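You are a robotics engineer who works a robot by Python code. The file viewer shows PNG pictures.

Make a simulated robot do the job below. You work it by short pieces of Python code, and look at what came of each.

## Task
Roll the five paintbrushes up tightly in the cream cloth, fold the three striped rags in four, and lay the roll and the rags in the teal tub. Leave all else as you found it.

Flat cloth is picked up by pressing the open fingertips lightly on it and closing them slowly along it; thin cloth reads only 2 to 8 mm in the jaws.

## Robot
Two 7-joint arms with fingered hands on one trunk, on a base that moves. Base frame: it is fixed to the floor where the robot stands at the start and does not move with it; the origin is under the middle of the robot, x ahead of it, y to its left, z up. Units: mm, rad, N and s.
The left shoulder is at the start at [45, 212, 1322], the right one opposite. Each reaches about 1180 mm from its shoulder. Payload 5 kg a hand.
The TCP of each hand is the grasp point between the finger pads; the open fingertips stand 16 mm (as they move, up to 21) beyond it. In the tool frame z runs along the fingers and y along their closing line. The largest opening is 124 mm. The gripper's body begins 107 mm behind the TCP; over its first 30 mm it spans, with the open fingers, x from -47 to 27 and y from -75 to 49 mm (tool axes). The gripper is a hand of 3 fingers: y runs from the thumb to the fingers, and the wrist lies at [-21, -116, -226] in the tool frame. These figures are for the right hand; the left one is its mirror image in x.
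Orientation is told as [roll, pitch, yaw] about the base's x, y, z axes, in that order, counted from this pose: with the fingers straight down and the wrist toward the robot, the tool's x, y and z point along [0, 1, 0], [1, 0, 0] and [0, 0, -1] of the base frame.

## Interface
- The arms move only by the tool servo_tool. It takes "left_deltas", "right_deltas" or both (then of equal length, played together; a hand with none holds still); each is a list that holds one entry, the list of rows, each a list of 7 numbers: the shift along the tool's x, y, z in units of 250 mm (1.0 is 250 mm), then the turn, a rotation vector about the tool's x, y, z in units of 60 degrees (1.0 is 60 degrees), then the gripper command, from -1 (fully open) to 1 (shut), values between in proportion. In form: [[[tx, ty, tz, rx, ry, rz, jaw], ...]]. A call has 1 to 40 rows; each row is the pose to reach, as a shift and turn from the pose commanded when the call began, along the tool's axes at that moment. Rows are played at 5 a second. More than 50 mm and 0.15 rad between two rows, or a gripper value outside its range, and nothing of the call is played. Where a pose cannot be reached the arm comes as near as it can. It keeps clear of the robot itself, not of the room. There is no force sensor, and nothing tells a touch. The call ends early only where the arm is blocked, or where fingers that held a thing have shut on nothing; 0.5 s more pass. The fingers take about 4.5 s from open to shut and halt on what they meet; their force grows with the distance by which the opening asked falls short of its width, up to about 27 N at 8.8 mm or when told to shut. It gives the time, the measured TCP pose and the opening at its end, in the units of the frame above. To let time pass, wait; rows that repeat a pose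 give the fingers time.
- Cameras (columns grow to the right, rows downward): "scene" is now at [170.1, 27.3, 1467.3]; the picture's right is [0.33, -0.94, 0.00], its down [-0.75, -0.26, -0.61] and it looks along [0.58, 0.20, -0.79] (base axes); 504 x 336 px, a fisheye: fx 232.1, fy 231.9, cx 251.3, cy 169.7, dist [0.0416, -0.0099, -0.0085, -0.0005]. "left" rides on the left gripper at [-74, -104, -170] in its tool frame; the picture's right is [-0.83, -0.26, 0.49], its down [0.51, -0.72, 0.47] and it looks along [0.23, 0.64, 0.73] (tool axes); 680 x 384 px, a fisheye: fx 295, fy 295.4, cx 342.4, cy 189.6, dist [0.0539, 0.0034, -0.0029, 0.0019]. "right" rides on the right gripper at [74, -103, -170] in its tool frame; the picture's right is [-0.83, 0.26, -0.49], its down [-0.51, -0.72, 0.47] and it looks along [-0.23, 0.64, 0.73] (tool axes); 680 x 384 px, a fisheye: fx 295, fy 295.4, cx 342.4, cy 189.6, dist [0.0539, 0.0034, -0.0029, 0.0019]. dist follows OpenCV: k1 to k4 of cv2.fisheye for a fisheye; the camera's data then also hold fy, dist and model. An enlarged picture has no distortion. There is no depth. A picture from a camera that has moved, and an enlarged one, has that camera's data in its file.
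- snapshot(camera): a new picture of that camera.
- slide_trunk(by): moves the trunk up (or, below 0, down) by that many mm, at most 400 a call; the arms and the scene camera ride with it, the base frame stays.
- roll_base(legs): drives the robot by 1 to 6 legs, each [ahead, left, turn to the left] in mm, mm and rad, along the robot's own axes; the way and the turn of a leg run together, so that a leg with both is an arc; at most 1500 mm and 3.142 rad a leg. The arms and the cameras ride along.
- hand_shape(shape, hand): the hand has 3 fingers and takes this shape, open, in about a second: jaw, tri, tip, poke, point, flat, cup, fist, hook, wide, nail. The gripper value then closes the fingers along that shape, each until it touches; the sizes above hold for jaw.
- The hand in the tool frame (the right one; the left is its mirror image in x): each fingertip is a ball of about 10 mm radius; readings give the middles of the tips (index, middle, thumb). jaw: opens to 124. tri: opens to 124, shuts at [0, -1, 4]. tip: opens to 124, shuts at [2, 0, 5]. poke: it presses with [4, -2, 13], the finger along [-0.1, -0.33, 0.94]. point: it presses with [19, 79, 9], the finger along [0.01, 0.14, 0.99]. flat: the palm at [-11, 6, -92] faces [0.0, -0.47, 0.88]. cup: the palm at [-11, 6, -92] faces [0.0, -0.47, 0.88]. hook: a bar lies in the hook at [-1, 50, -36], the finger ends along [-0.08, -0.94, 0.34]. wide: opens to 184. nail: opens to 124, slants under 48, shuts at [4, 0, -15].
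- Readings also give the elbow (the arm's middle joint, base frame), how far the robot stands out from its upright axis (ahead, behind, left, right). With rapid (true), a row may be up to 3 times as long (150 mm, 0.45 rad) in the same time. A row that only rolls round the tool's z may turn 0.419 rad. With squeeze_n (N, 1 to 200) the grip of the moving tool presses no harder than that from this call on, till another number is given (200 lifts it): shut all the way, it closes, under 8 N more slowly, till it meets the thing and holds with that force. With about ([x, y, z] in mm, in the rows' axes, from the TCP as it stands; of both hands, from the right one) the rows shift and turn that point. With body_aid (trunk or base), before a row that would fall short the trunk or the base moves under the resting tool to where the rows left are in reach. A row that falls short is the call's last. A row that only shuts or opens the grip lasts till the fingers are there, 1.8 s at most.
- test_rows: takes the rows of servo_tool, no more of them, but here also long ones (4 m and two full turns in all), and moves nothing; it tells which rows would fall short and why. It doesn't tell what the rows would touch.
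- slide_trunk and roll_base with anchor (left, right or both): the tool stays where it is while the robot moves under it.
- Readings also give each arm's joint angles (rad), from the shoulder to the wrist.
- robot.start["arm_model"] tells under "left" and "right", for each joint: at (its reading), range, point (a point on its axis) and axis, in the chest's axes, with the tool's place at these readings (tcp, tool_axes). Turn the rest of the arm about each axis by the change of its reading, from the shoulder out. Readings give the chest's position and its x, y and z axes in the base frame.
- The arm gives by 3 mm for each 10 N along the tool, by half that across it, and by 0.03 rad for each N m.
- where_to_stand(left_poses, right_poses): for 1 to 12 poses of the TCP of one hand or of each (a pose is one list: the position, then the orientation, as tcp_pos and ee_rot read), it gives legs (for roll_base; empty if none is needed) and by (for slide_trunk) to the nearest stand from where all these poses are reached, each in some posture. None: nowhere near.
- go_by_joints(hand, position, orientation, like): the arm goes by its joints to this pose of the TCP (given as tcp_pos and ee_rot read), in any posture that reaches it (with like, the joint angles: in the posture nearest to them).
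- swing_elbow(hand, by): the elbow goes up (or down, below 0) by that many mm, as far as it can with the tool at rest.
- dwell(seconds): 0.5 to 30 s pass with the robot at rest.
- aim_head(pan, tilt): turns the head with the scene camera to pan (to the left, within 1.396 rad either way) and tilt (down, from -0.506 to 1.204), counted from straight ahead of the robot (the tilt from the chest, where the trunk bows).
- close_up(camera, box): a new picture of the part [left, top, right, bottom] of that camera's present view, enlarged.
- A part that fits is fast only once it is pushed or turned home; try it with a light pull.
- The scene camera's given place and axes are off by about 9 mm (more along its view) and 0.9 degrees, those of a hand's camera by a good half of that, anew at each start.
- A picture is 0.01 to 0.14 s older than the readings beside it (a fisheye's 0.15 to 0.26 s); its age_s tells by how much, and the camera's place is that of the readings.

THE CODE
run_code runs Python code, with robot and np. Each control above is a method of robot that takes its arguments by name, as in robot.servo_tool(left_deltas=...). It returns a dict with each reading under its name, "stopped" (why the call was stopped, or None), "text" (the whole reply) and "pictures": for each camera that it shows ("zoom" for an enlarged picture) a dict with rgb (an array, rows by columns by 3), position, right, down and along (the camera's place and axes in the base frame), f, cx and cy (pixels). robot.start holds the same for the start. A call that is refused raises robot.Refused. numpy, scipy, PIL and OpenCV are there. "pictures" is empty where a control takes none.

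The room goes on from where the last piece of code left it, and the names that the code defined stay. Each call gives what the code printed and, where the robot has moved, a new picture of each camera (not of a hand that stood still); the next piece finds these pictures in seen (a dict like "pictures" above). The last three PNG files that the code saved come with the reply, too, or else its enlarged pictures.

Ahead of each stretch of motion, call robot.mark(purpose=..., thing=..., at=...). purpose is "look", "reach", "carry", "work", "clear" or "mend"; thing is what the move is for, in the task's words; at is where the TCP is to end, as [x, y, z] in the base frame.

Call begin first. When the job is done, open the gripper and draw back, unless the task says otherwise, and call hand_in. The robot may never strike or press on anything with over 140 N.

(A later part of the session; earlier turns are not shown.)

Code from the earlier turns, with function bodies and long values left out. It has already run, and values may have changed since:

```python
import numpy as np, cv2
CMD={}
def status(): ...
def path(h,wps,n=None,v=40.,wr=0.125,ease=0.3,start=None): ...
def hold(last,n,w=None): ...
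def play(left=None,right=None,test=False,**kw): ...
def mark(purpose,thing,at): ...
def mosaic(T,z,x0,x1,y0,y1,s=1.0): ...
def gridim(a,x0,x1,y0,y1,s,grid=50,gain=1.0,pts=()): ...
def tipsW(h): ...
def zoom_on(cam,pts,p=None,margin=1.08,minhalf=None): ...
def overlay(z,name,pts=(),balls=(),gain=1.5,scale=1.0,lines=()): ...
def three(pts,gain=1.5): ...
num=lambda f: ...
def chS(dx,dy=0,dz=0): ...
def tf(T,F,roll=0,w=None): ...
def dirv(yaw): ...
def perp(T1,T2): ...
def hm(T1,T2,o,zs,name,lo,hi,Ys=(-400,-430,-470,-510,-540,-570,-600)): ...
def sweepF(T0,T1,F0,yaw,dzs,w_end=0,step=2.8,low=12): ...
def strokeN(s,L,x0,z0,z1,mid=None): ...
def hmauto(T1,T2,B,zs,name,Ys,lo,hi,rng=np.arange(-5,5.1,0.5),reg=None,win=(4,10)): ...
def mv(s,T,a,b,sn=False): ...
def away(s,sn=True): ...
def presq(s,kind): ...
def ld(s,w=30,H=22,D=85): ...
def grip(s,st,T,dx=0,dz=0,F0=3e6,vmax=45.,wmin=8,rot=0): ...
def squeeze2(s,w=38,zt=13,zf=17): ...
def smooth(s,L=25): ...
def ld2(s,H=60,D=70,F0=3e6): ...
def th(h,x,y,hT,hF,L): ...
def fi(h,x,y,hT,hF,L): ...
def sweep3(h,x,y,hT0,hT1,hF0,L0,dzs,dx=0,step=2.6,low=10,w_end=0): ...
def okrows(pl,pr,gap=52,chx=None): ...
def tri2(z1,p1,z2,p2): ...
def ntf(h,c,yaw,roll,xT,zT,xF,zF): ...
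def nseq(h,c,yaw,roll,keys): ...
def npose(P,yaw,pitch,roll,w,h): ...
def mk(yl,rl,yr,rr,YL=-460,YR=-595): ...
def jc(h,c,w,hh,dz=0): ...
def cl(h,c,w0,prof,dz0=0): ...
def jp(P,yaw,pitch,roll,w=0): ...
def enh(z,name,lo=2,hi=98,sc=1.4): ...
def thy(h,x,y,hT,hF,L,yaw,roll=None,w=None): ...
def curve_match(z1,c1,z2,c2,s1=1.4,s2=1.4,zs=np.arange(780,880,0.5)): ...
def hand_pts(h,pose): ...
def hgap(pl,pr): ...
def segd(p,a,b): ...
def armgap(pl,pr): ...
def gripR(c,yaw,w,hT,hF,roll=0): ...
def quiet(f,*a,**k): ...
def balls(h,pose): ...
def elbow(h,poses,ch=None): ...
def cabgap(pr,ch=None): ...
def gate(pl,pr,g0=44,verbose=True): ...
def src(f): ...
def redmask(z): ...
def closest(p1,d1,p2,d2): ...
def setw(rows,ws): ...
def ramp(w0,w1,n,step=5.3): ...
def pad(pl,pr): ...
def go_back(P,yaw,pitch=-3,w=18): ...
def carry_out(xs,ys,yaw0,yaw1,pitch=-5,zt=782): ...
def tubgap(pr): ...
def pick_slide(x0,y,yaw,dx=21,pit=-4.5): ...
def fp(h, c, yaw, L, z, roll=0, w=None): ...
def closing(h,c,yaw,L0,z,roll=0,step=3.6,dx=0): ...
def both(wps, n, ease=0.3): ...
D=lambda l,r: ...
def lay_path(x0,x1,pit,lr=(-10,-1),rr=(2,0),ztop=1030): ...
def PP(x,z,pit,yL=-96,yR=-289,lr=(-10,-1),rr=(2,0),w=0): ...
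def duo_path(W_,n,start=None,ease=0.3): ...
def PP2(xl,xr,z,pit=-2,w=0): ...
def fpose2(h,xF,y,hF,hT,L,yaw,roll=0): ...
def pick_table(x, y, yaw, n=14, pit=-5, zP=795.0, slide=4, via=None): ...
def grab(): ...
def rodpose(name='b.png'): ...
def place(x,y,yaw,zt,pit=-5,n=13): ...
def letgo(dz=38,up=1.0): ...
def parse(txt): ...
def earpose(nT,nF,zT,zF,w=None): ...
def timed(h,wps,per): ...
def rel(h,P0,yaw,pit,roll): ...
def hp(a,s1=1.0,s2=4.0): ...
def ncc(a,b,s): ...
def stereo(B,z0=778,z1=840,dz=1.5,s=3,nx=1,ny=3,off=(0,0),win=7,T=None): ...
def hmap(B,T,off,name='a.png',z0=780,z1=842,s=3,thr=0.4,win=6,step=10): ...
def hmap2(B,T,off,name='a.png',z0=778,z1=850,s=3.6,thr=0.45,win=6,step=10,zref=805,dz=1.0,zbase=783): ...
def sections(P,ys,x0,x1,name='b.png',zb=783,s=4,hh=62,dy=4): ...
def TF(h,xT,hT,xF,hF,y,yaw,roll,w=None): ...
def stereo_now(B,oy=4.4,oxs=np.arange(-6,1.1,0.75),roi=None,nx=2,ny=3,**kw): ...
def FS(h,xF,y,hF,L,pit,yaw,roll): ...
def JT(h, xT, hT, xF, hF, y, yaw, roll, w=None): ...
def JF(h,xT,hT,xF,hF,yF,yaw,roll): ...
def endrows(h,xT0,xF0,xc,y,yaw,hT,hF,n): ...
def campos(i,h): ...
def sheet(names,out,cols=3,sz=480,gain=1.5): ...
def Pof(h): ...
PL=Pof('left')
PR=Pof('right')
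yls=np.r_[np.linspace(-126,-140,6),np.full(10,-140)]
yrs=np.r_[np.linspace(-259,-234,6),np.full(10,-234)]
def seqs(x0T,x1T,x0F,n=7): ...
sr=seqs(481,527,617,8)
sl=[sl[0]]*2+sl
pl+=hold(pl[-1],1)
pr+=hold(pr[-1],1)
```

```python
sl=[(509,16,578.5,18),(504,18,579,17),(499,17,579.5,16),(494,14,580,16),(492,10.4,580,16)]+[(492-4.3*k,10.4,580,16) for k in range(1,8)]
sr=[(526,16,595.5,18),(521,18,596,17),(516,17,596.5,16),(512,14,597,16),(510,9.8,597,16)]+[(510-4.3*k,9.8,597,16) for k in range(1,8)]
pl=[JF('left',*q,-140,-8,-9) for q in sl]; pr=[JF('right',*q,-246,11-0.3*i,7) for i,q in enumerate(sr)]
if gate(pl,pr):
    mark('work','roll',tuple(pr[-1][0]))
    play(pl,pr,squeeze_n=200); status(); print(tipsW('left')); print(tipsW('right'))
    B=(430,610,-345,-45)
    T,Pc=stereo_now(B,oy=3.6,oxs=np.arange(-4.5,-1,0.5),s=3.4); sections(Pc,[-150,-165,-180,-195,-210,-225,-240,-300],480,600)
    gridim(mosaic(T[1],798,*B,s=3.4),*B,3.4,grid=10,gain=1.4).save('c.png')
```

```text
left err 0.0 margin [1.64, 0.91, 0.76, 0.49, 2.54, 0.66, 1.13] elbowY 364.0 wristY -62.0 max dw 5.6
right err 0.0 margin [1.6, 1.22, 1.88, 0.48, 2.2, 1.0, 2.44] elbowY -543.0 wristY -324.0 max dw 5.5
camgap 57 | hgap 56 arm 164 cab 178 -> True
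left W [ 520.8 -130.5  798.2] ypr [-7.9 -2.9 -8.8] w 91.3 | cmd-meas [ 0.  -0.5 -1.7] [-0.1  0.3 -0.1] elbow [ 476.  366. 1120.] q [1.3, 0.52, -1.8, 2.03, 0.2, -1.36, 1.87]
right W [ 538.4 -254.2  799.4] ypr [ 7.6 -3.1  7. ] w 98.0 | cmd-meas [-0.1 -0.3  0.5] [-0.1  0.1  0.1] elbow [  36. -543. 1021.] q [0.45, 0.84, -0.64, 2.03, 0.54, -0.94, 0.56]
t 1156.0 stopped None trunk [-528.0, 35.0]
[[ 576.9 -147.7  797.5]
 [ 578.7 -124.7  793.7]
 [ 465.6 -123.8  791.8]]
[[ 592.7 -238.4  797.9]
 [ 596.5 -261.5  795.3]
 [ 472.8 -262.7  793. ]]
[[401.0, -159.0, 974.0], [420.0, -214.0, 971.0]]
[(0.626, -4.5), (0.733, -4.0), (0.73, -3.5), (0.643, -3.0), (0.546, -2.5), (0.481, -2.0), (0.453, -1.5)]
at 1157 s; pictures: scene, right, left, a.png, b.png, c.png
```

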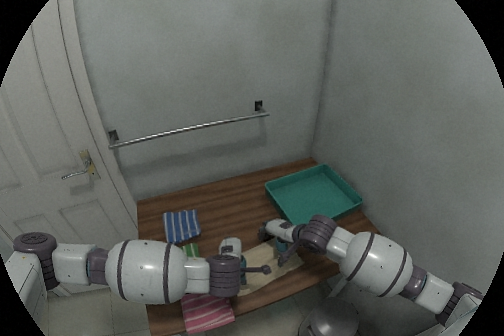

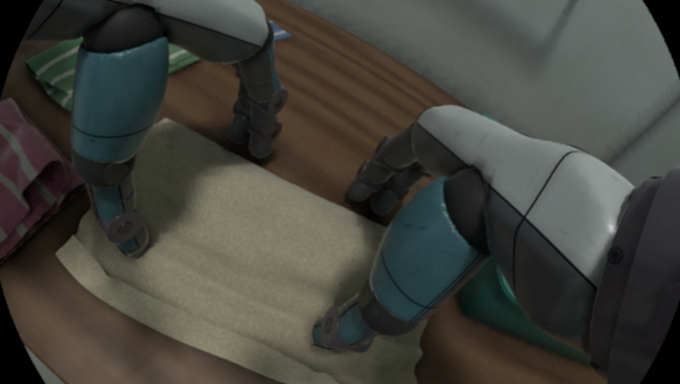

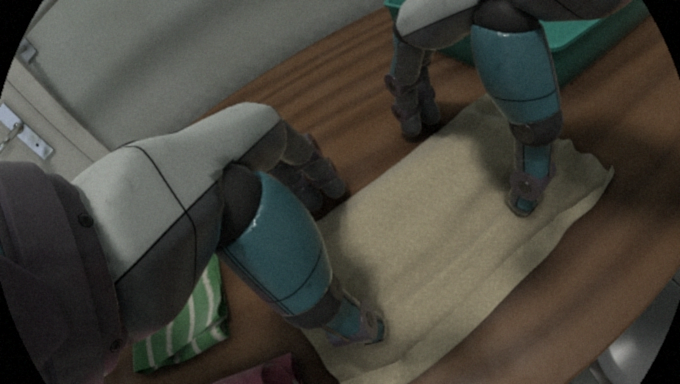

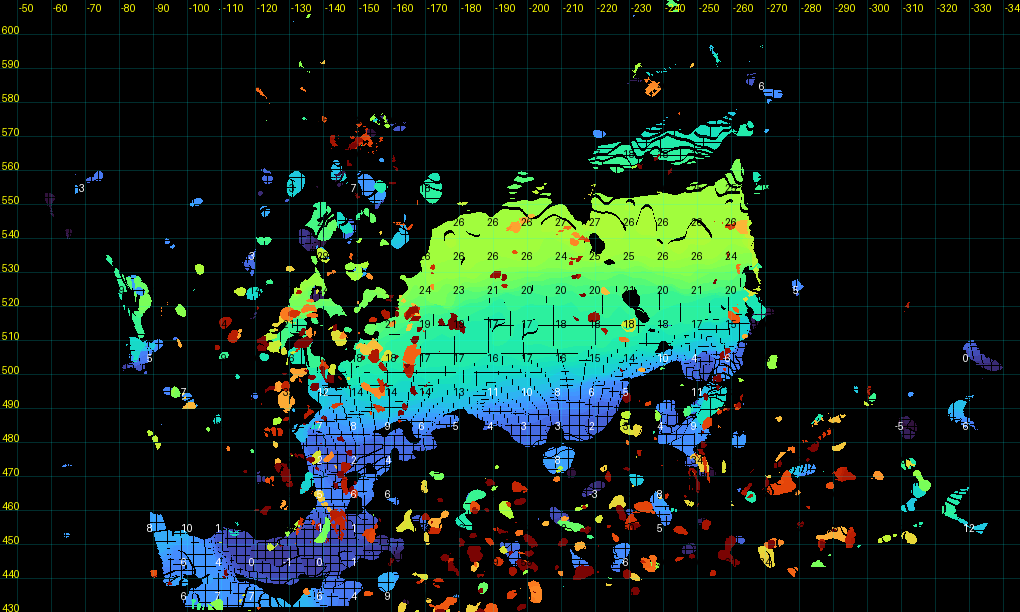

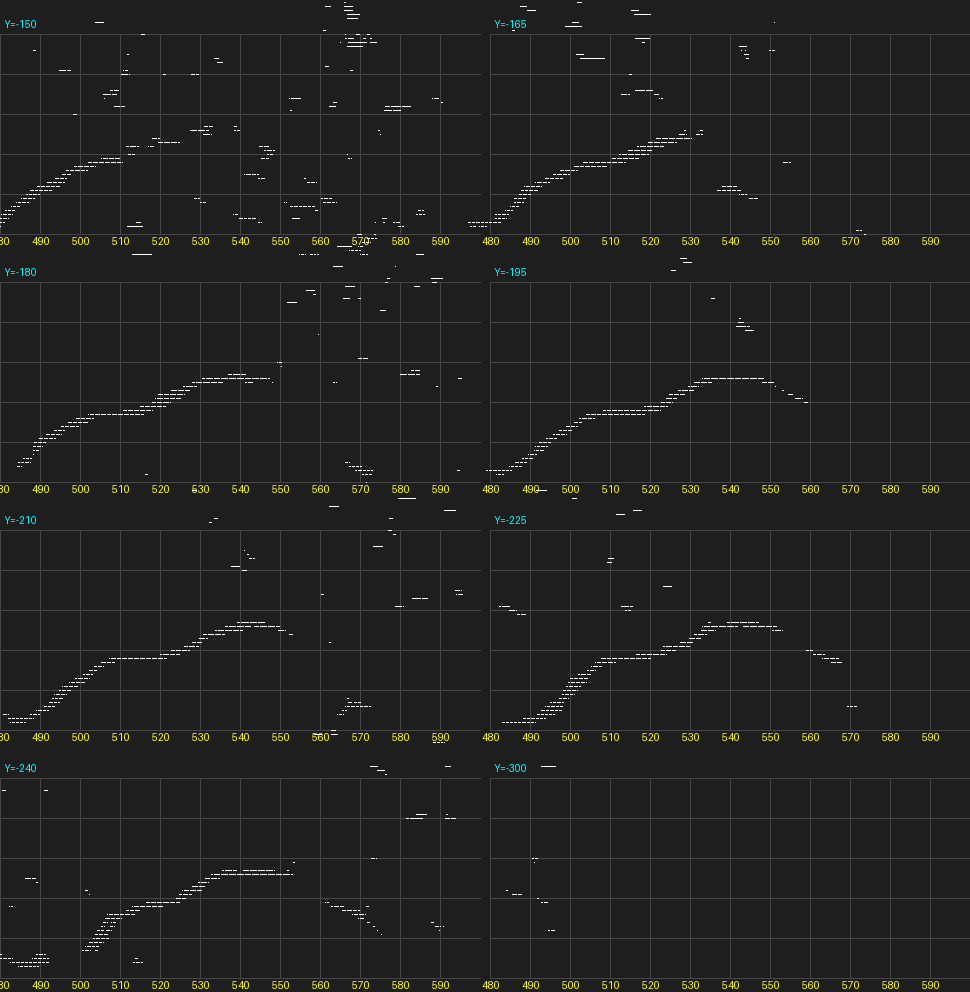

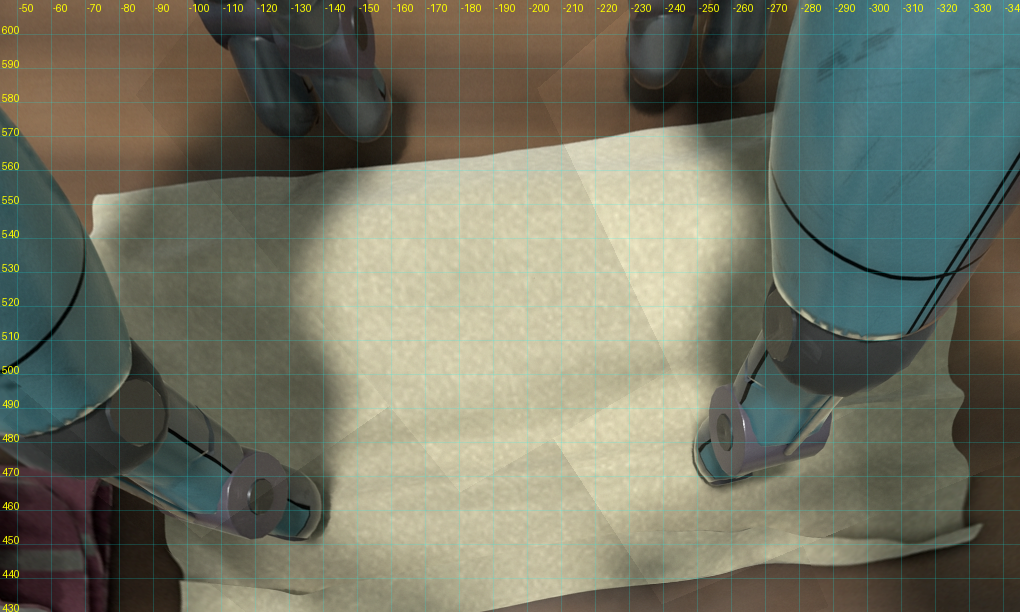

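```python
pl=timed('left',[JF('left',463,24,581,24,-139,-8,-9),JT('left',470,70,570,72,-95,-22,-8),JT('left',495,100,565,100,-15,-45,-5)],[2,4,6])
yg=-190
pr=timed('right',[JF('right',481,22,598,20,-246,8,7),JT('right',489,34,590,24,-228,7,4),JT('right',499,28,582,16,yg-4,7,1),JT('right',502,18,579,12,yg,7,0),JT('right',503,12.5,578,11.2,yg,7,0)],[2,4,4,2,2])
for k in range(1,9):
    f=k/8; pr.append(JT('right',503+14*f,11.8,578-13*f,11.2,yg,7,0))
pl,pr=pad(pl,pr)
print(pr[-1][2])
if gate(pl,pr):
    mark('reach','roll',tuple(pr[-1][0]))
    play(pl,pr,squeeze_n=10); status(); print(tipsW('right'))
    z=zoom_on('left',[(470,-70,780),(470,-260,780),(590,-70,780),(590,-260,830)]); overlay(z,'a.png',gain=1.4,scale=1.3)
    z=zoom_on('right',[(480,-90,780),(480,-230,780),(590,-90,780),(590,-230,830)]); overlay(z,'b.png',gain=1.5,scale=1.2)
    z=zoom_on('scene',[(430,-60,785),(600,-60,785),(430,-330,785),(600,-330,825)]); overlay(z,'c.png',gain=1.25,scale=1.8)
```

```text
28.364193526871283
left err 0.2 margin [1.33, 0.92, 0.62, 0.32, 2.3, 0.66, 1.14] elbowY 366.0 wristY -59.0 max dw 2.8
right err 0.2 margin [1.63, 1.09, 1.79, 0.45, 2.25, 0.68, 2.35] elbowY -545.0 wristY -320.0 max dw 4.4
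camgap 58 | hgap 57 arm 164 cab 177 -> True
left W [529.8 -14.6 885.1] ypr [-44.9   0.   -5. ] w 80.2 | cmd-meas [ 0.5 -0.1 -1.7] [-0.   0.  -0.1] elbow [ 455.  509. 1267.] q [1.63, 0.87, -1.94, 2.2, 0.56, -0.8, 1.16]
right W [ 541.2 -189.4  798.8] ypr [ 6.9  0.6 -0.2] w 25.5 | cmd-meas [-0.2 -0.6 -0.3] [0.2 0.1 0.1] elbow [  85. -497.  986.] q [0.55, 0.7, -0.77, 2.06, 0.34, -1.2, 0.64]
t 1162.0 stopped None trunk [-528.0, 35.0]
[[ 559.7 -179.1  793.5]
 [ 564.4 -201.8  794.9]
 [ 520.1 -192.3  795.8]]
at 1162 s; pictures: scene, right, left, a.png, b.png, c.png
```

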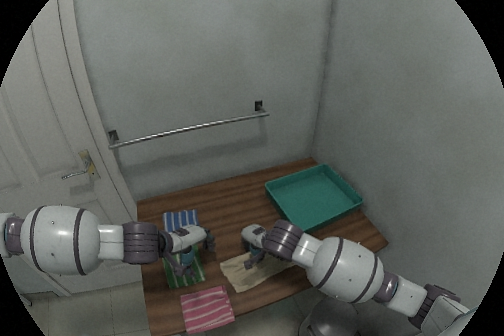

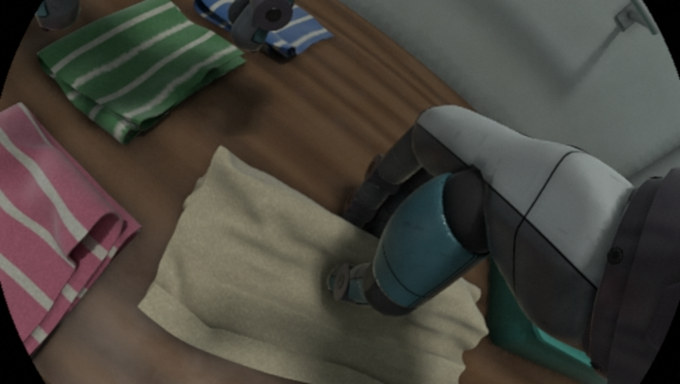

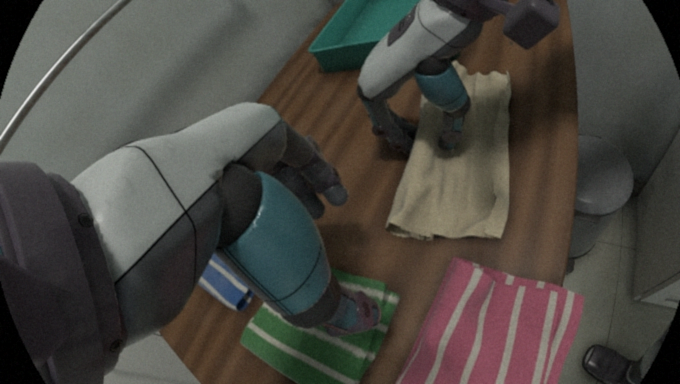

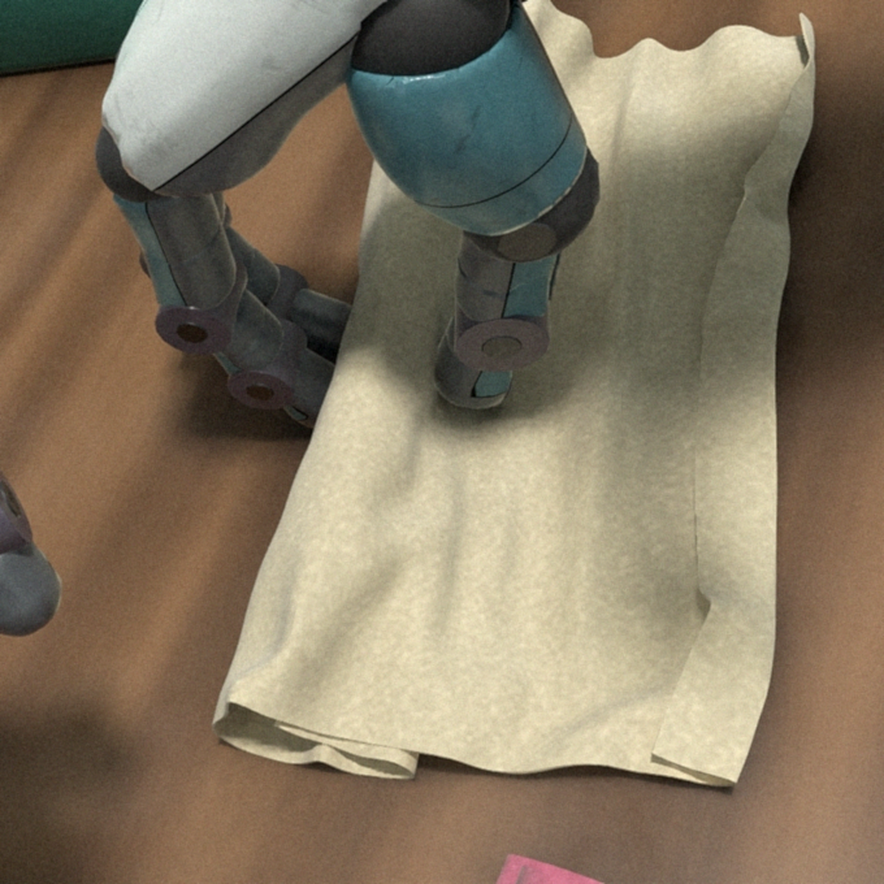

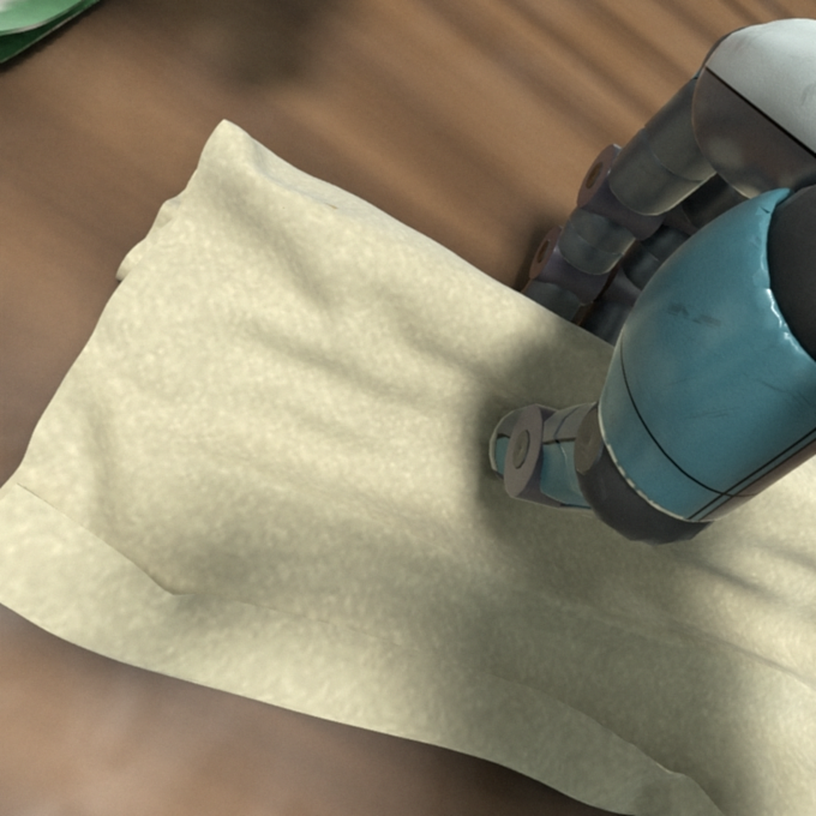

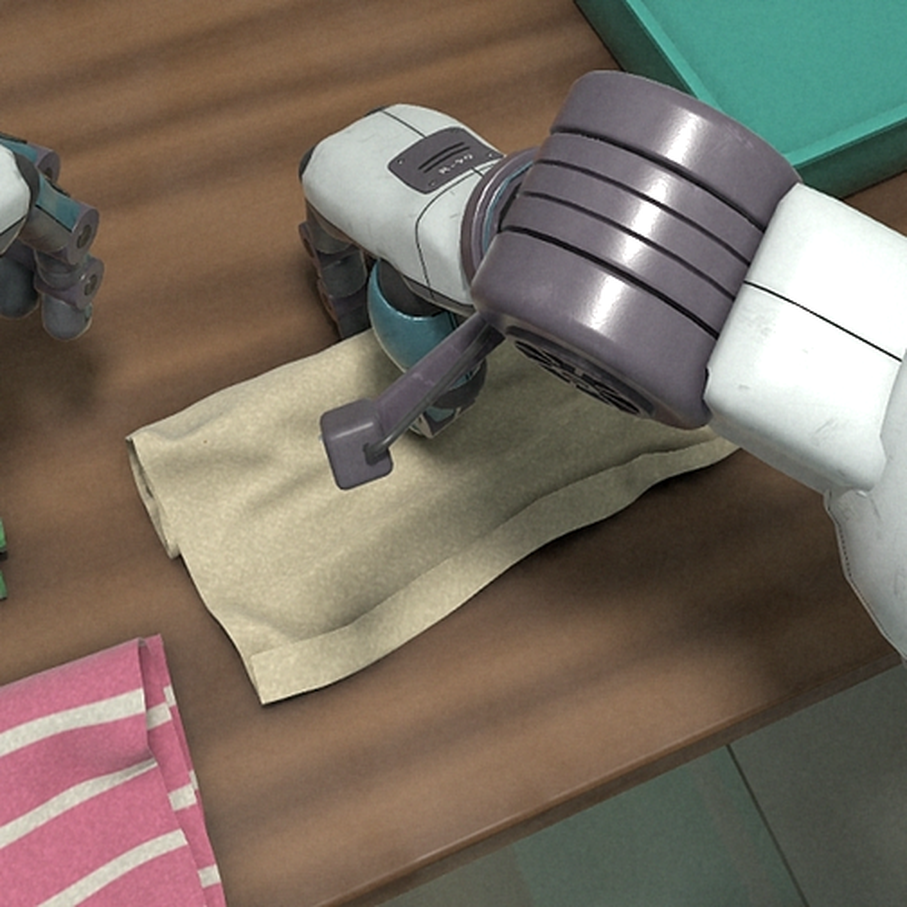

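```python
B=(430,610,-345,-45)
T,Pc=stereo_now(B,oy=4.0,oxs=np.arange(-5,0.1,0.5),s=3.4,thr=0.4); sections(Pc,[-85,-100,-115,-130,-145,-160,-175,-260],480,600)
z=zoom_on('left',[(480,-65,780),(480,-110,780),(570,-65,780),(570,-110,815)]); overlay(z,'c.png',gain=1.4,scale=1.3)
```

```text
[[415.0, 20.0, 1063.0], [432.0, -125.0, 968.0]]
[(0.494, -5.0), (0.51, -4.5), (0.53, -4.0), (0.564, -3.5), (0.605, -3.0), (0.652, -2.5), (0.658, -2.0), (0.624, -1.5), (0.591, -1.0), (0.556, -0.5), (0.532, 0.0)]
at 1162 s; pictures: a.png, b.png, c.png
```

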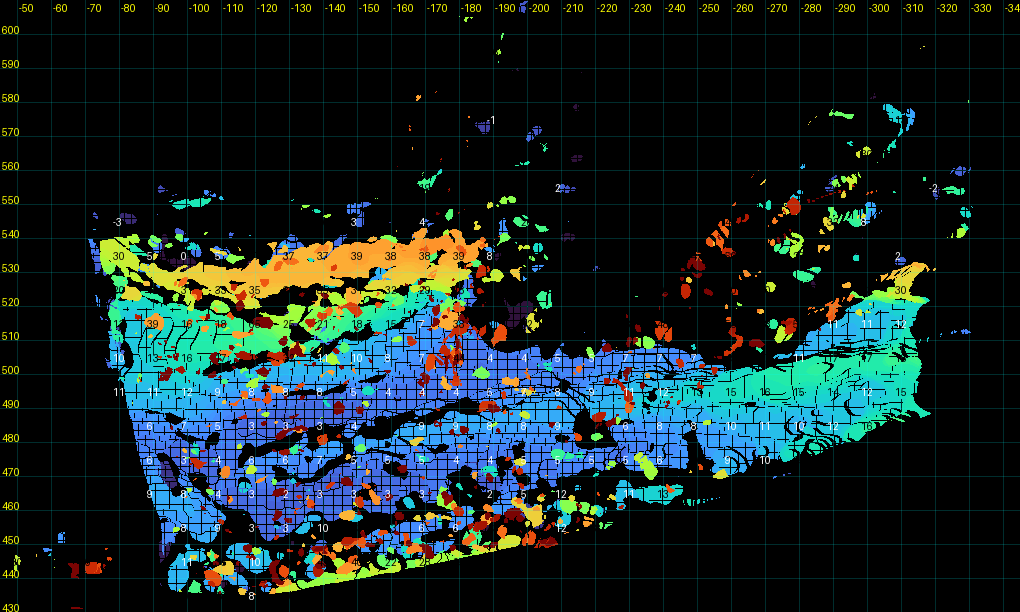

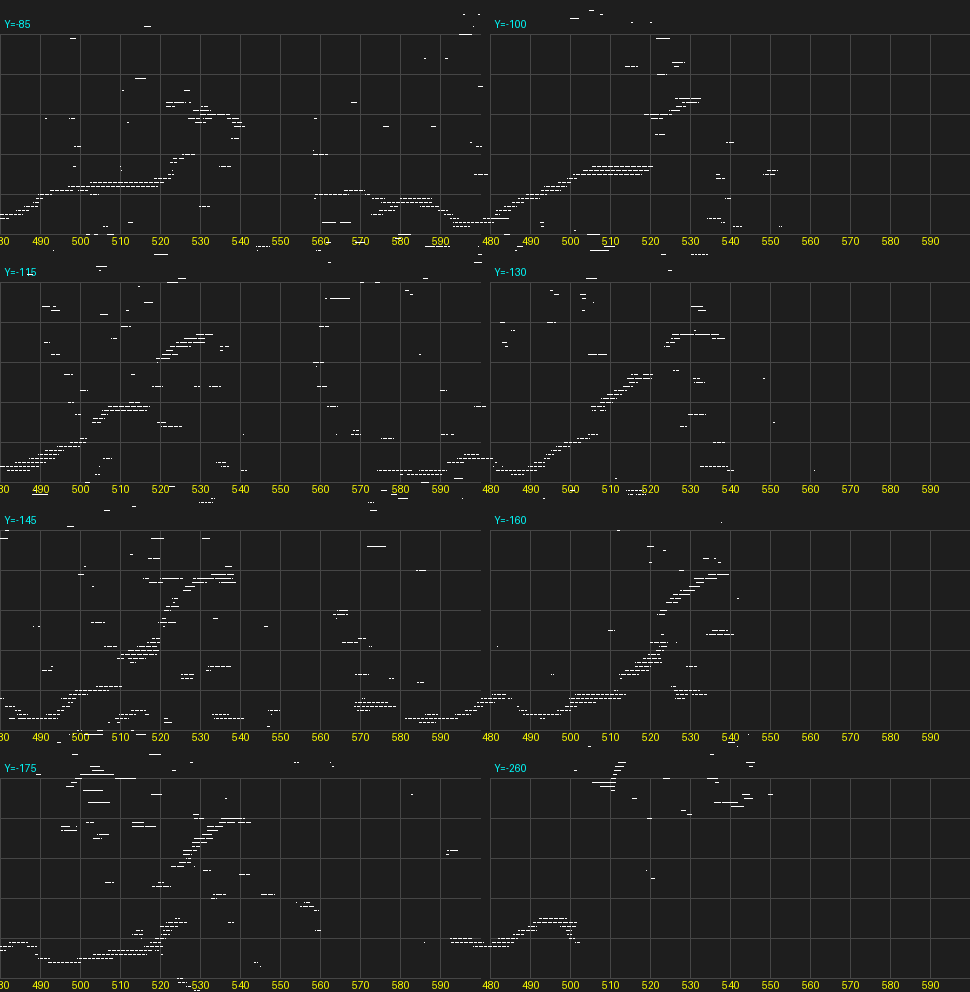

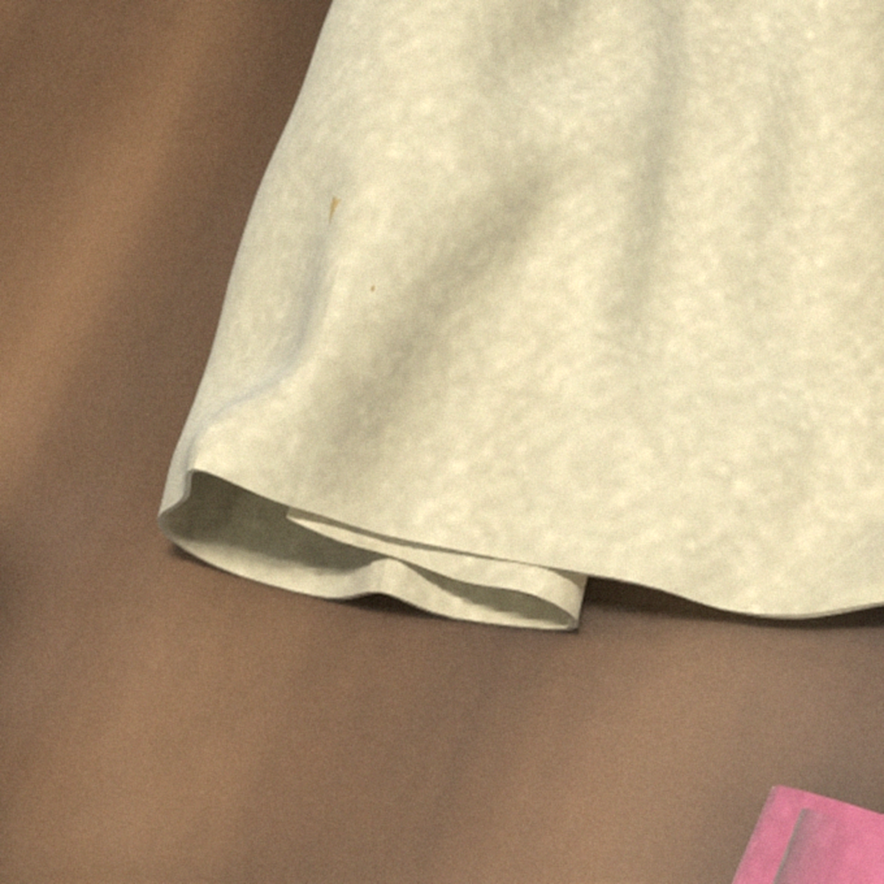

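```python
import time, inspect
status()
print(tipsW('right'))
three([[500,-70,780],[570,-330,820],[430,-200,780]])
```

```text
left W [529.8 -14.6 885.1] ypr [-44.9   0.   -5. ] w 80.2 | cmd-meas [ 0.5 -0.1 -1.7] [-0.   0.  -0.1] elbow [ 455.  509. 1267.] q [1.63, 0.87, -1.94, 2.2, 0.56, -0.8, 1.16]
right W [ 541.2 -189.4  798.8] ypr [ 6.9  0.6 -0.2] w 25.5 | cmd-meas [-0.2 -0.6 -0.3] [0.2 0.1 0.1] elbow [  85. -497.  986.] q [0.55, 0.7, -0.77, 2.06, 0.34, -1.2, 0.64]
t 1162.0 stopped None trunk [-528.0, 35.0]
[[ 559.7 -179.1  793.5]
 [ 564.4 -201.8  794.9]
 [ 520.1 -192.3  795.8]]
at 1162 s; pictures: a.png, b.png, c.png
```

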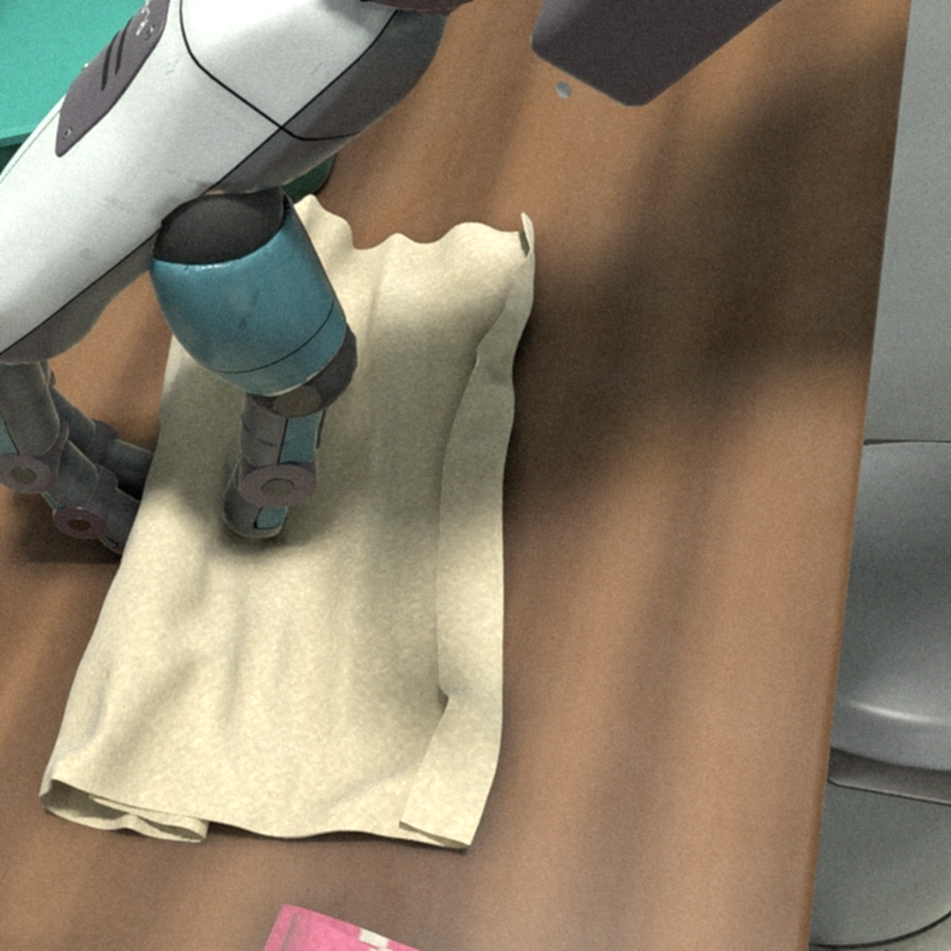

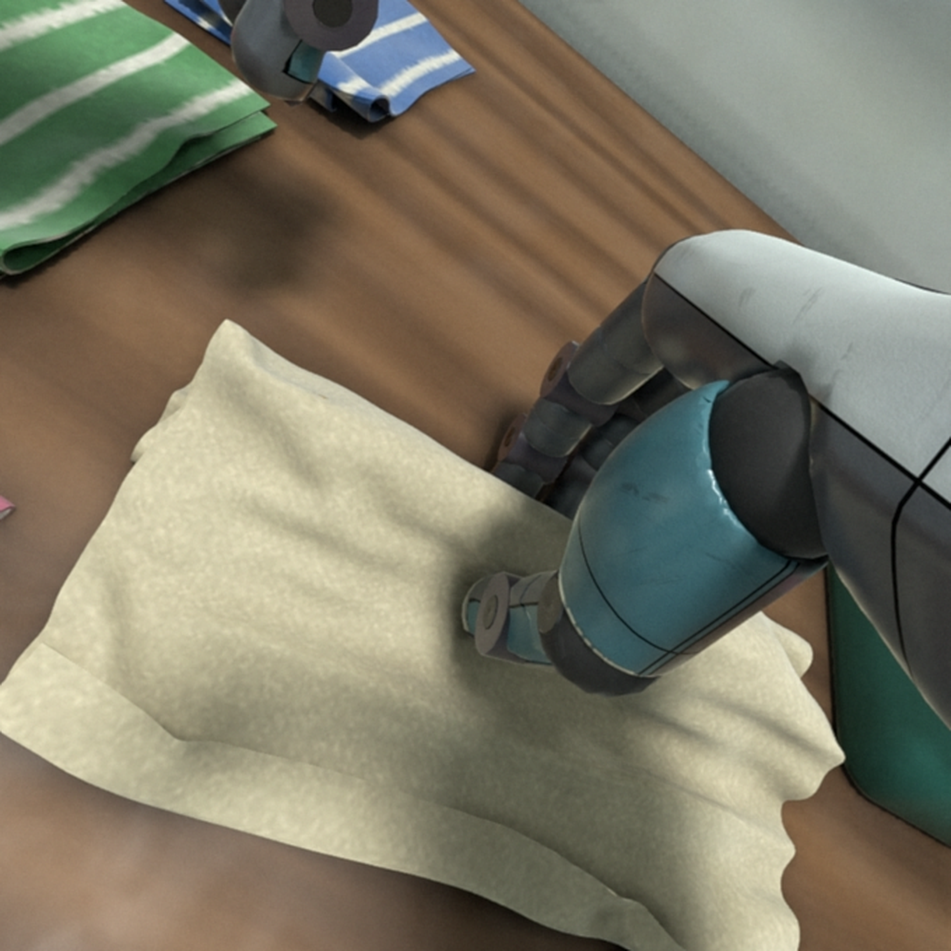

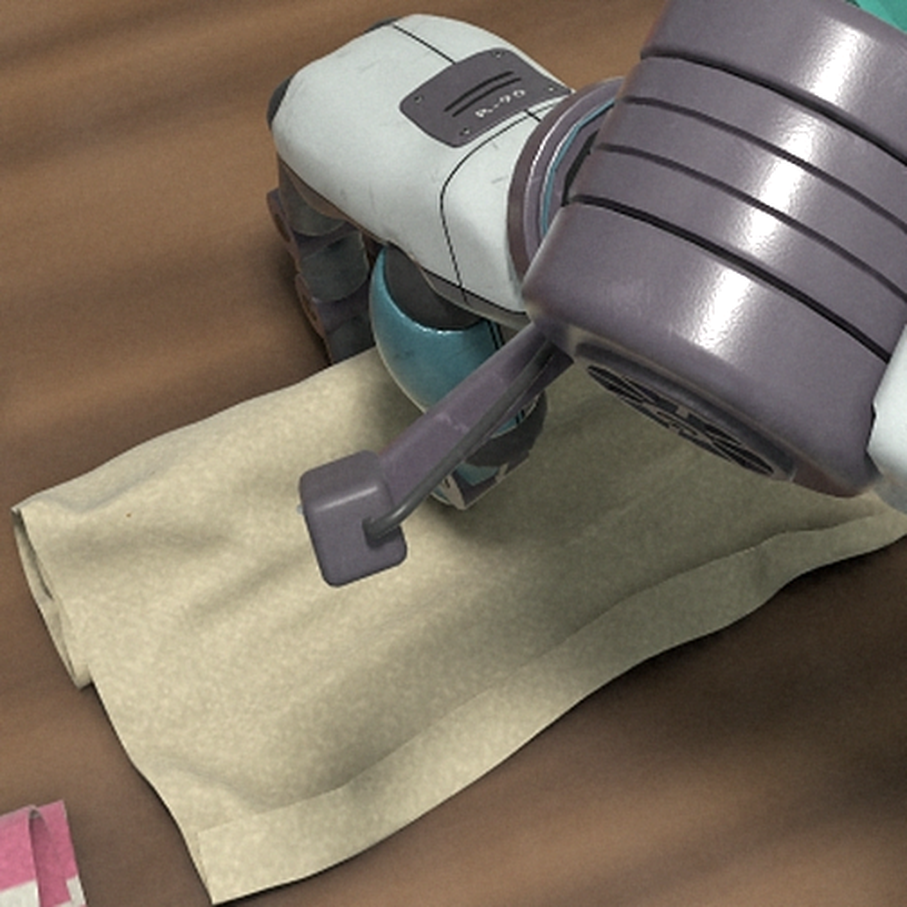

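```python
z=zoom_on('left',[[490,-70,780],[555,-75,822],[520,-100,780]]);overlay(z,'a.png',gain=2.2)
z=zoom_on('left',[[500,-190,780],[580,-190,830],[540,-150,780]]);overlay(z,'b.png',balls=tipsW('right'),gain=2.0)
z=zoom_on('scene',[[490,-70,780],[555,-75,822],[520,-120,780]]);overlay(z,'c.png',gain=1.8)
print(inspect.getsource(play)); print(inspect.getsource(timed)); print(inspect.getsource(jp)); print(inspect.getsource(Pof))
```

```text
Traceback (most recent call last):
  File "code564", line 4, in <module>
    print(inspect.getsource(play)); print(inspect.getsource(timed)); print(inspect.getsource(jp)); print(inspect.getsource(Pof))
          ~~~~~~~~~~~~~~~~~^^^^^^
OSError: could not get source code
at 1162 s; pictures: a.png, b.png, c.png
```

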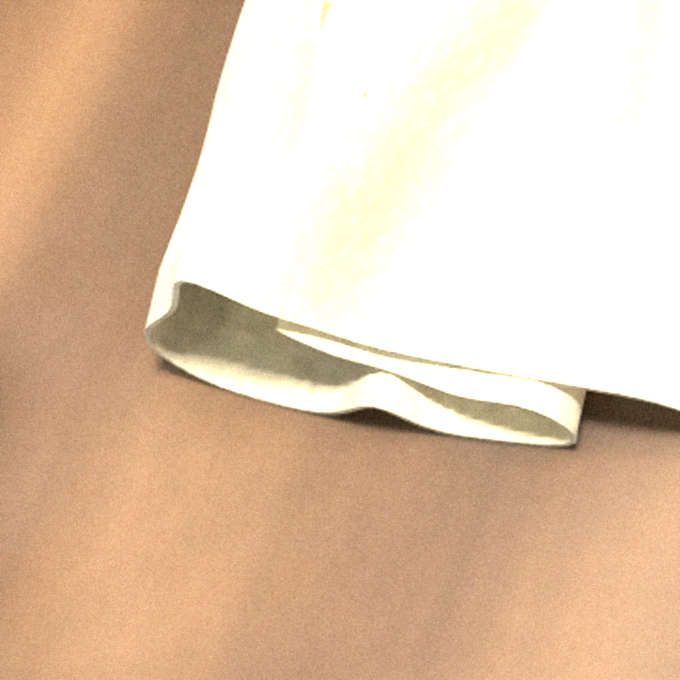

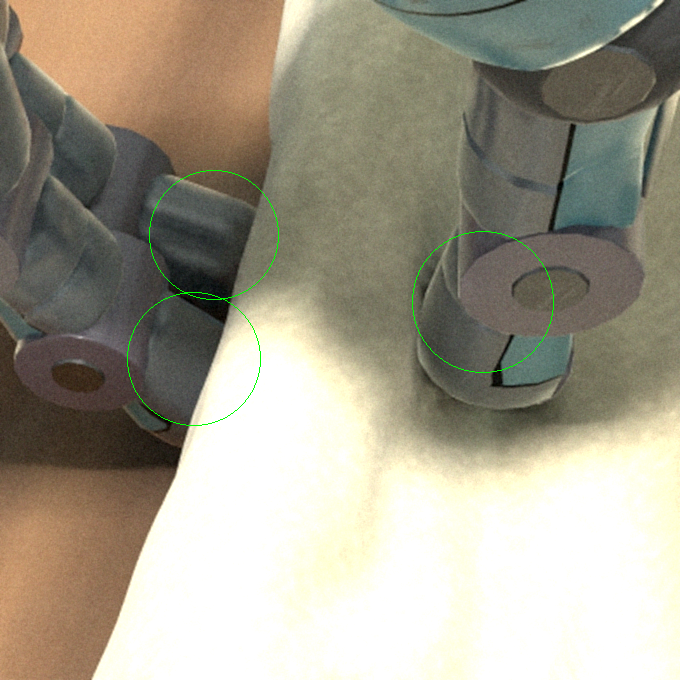

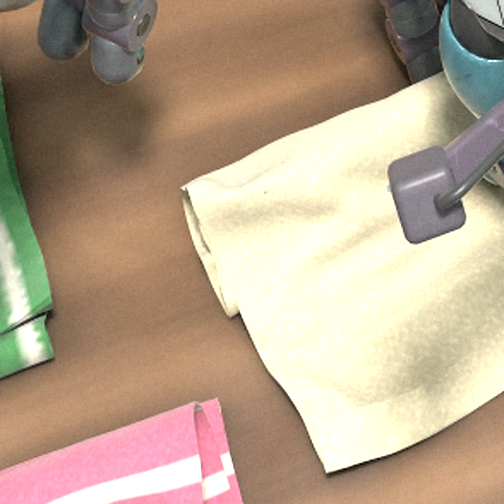

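```python
mark('reach','roll of paintbrushes',[541,-189,798])
p,R,w=CMD['right']
pr=[(p+np.array([0,0,-0.4*min(i+1,3)]),R,max(0,w-5.0*(i+1))) for i in range(8)]
r=play(None,pr,squeeze_n=10)
status(); print(tipsW('right'))
three([[500,-70,780],[570,-330,820],[430,-200,780]])
```

```text
left W [529.6 -14.7 885.2] ypr [-44.9   0.   -5. ] w 80.2 | cmd-meas [ 0.7 -0.  -1.8] [-0.   0.  -0.1] elbow [ 455.  509. 1267.] q [1.63, 0.87, -1.94, 2.2, 0.56, -0.8, 1.16]
right W [ 541.5 -189.3  798.8] ypr [ 6.9  0.5 -0.2] w 22.5 | cmd-meas [-0.5 -0.6 -1.5] [0.1 0.2 0.1] elbow [  85. -497.  986.] q [0.55, 0.7, -0.77, 2.06, 0.34, -1.2, 0.64]
t 1164.2 stopped None trunk [-528.0, 35.0]
[[ 559.5 -179.9  793.4]
 [ 563.  -201.8  794.5]
 [ 518.  -192.5  795.6]]
at 1164 s; pictures: scene, a.png, b.png, c.png
```

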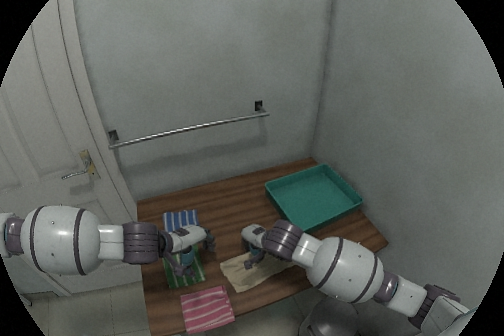

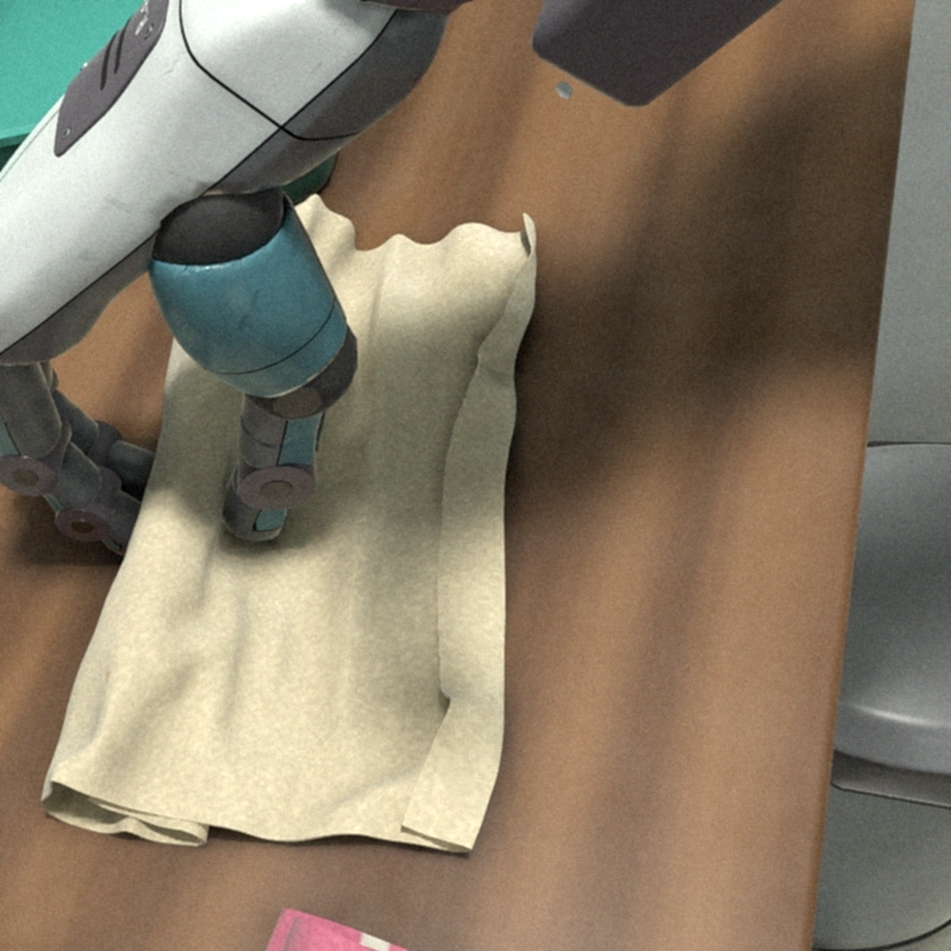

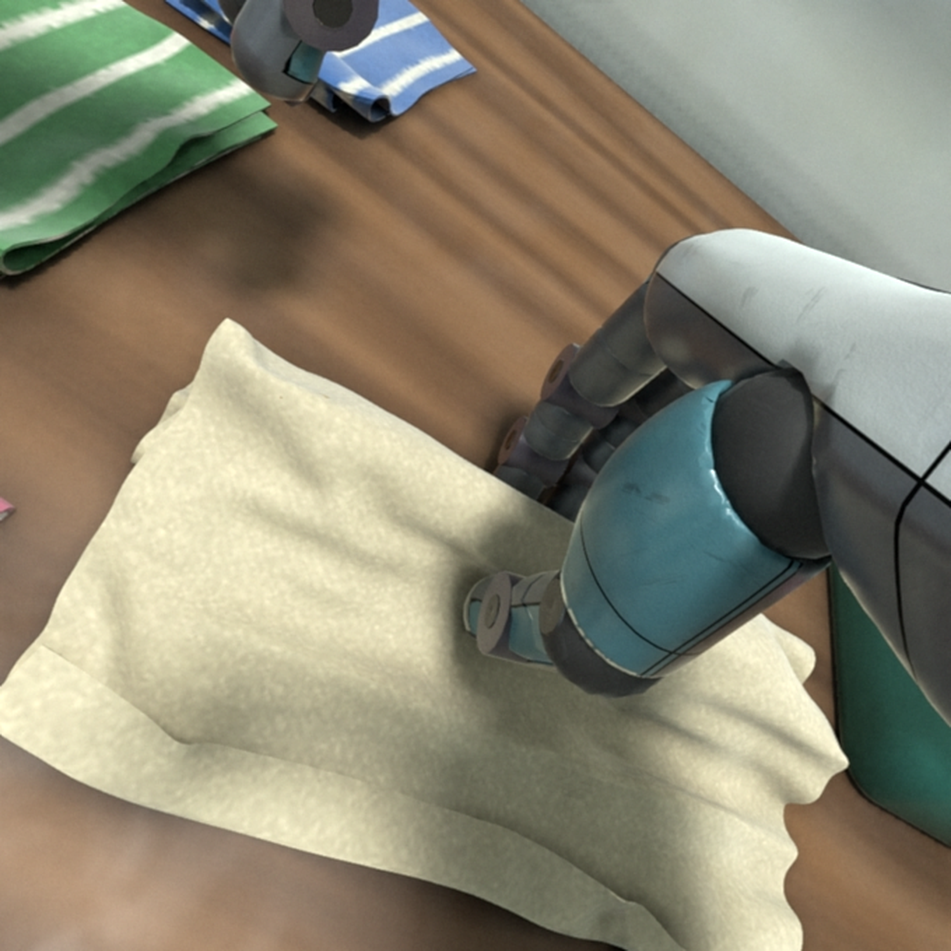

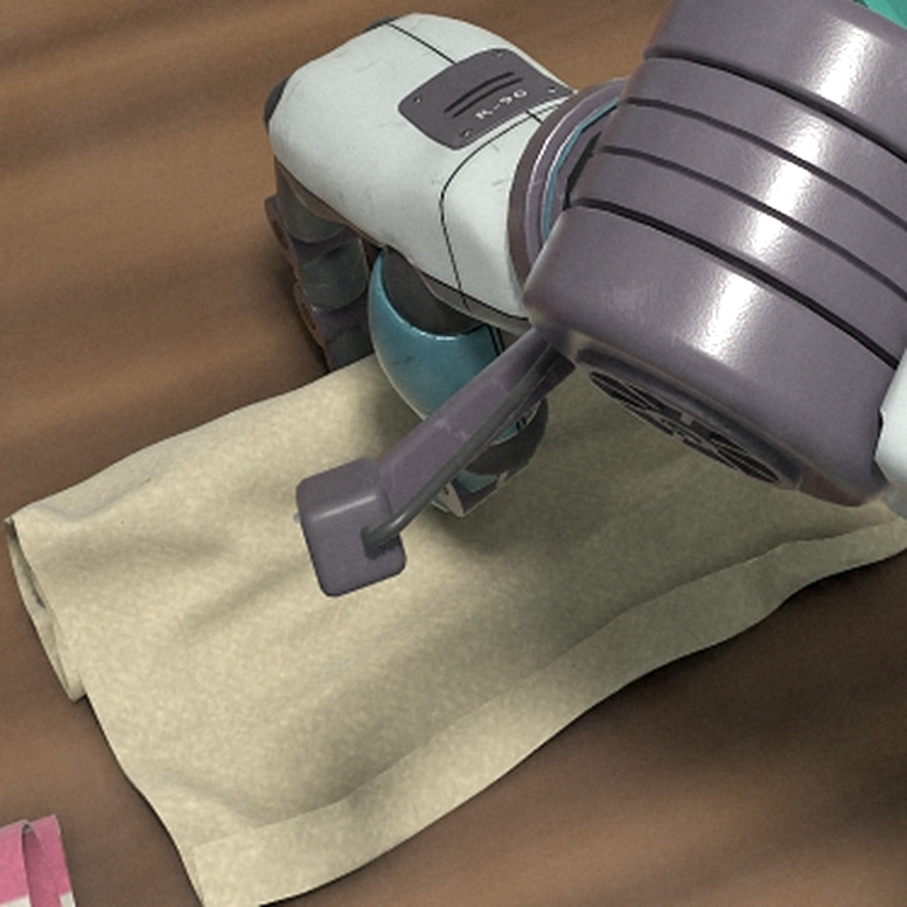

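```python
mark('carry','roll of paintbrushes',[541,-189,824])
p,R,w=CMD['right']
zs=[1.5,4,7,11,15,19,23,26,27]
pr=[(p+np.array([0,0,z]),R,0) for z in zs]
r=play(None,pr,squeeze_n=10)
status(); print(tipsW('right'))
three([[500,-70,780],[570,-330,840],[430,-200,780]])
```

```text
left W [530.  -14.7 885.2] ypr [-44.9   0.   -5. ] w 80.2 | cmd-meas [ 0.3 -0.  -1.8] [-0.   0.  -0.1] elbow [ 455.  509. 1267.] q [1.63, 0.87, -1.94, 2.2, 0.56, -0.8, 1.16]
right W [ 541.2 -189.3  823.7] ypr [ 6.9  0.6 -0.2] w 13.0 | cmd-meas [-0.2 -0.7  0.6] [0.2 0.1 0.1] elbow [  92. -505.  993.] q [0.57, 0.71, -0.76, 2.1, 0.36, -1.25, 0.65]
t 1166.5 stopped None trunk [-528.0, 35.0]
[[ 552.9 -180.   819.3]
 [ 557.7 -203.4  820. ]
 [ 527.8 -191.4  821.5]]
at 1167 s; pictures: scene, right, a.png, b.png, c.png
```

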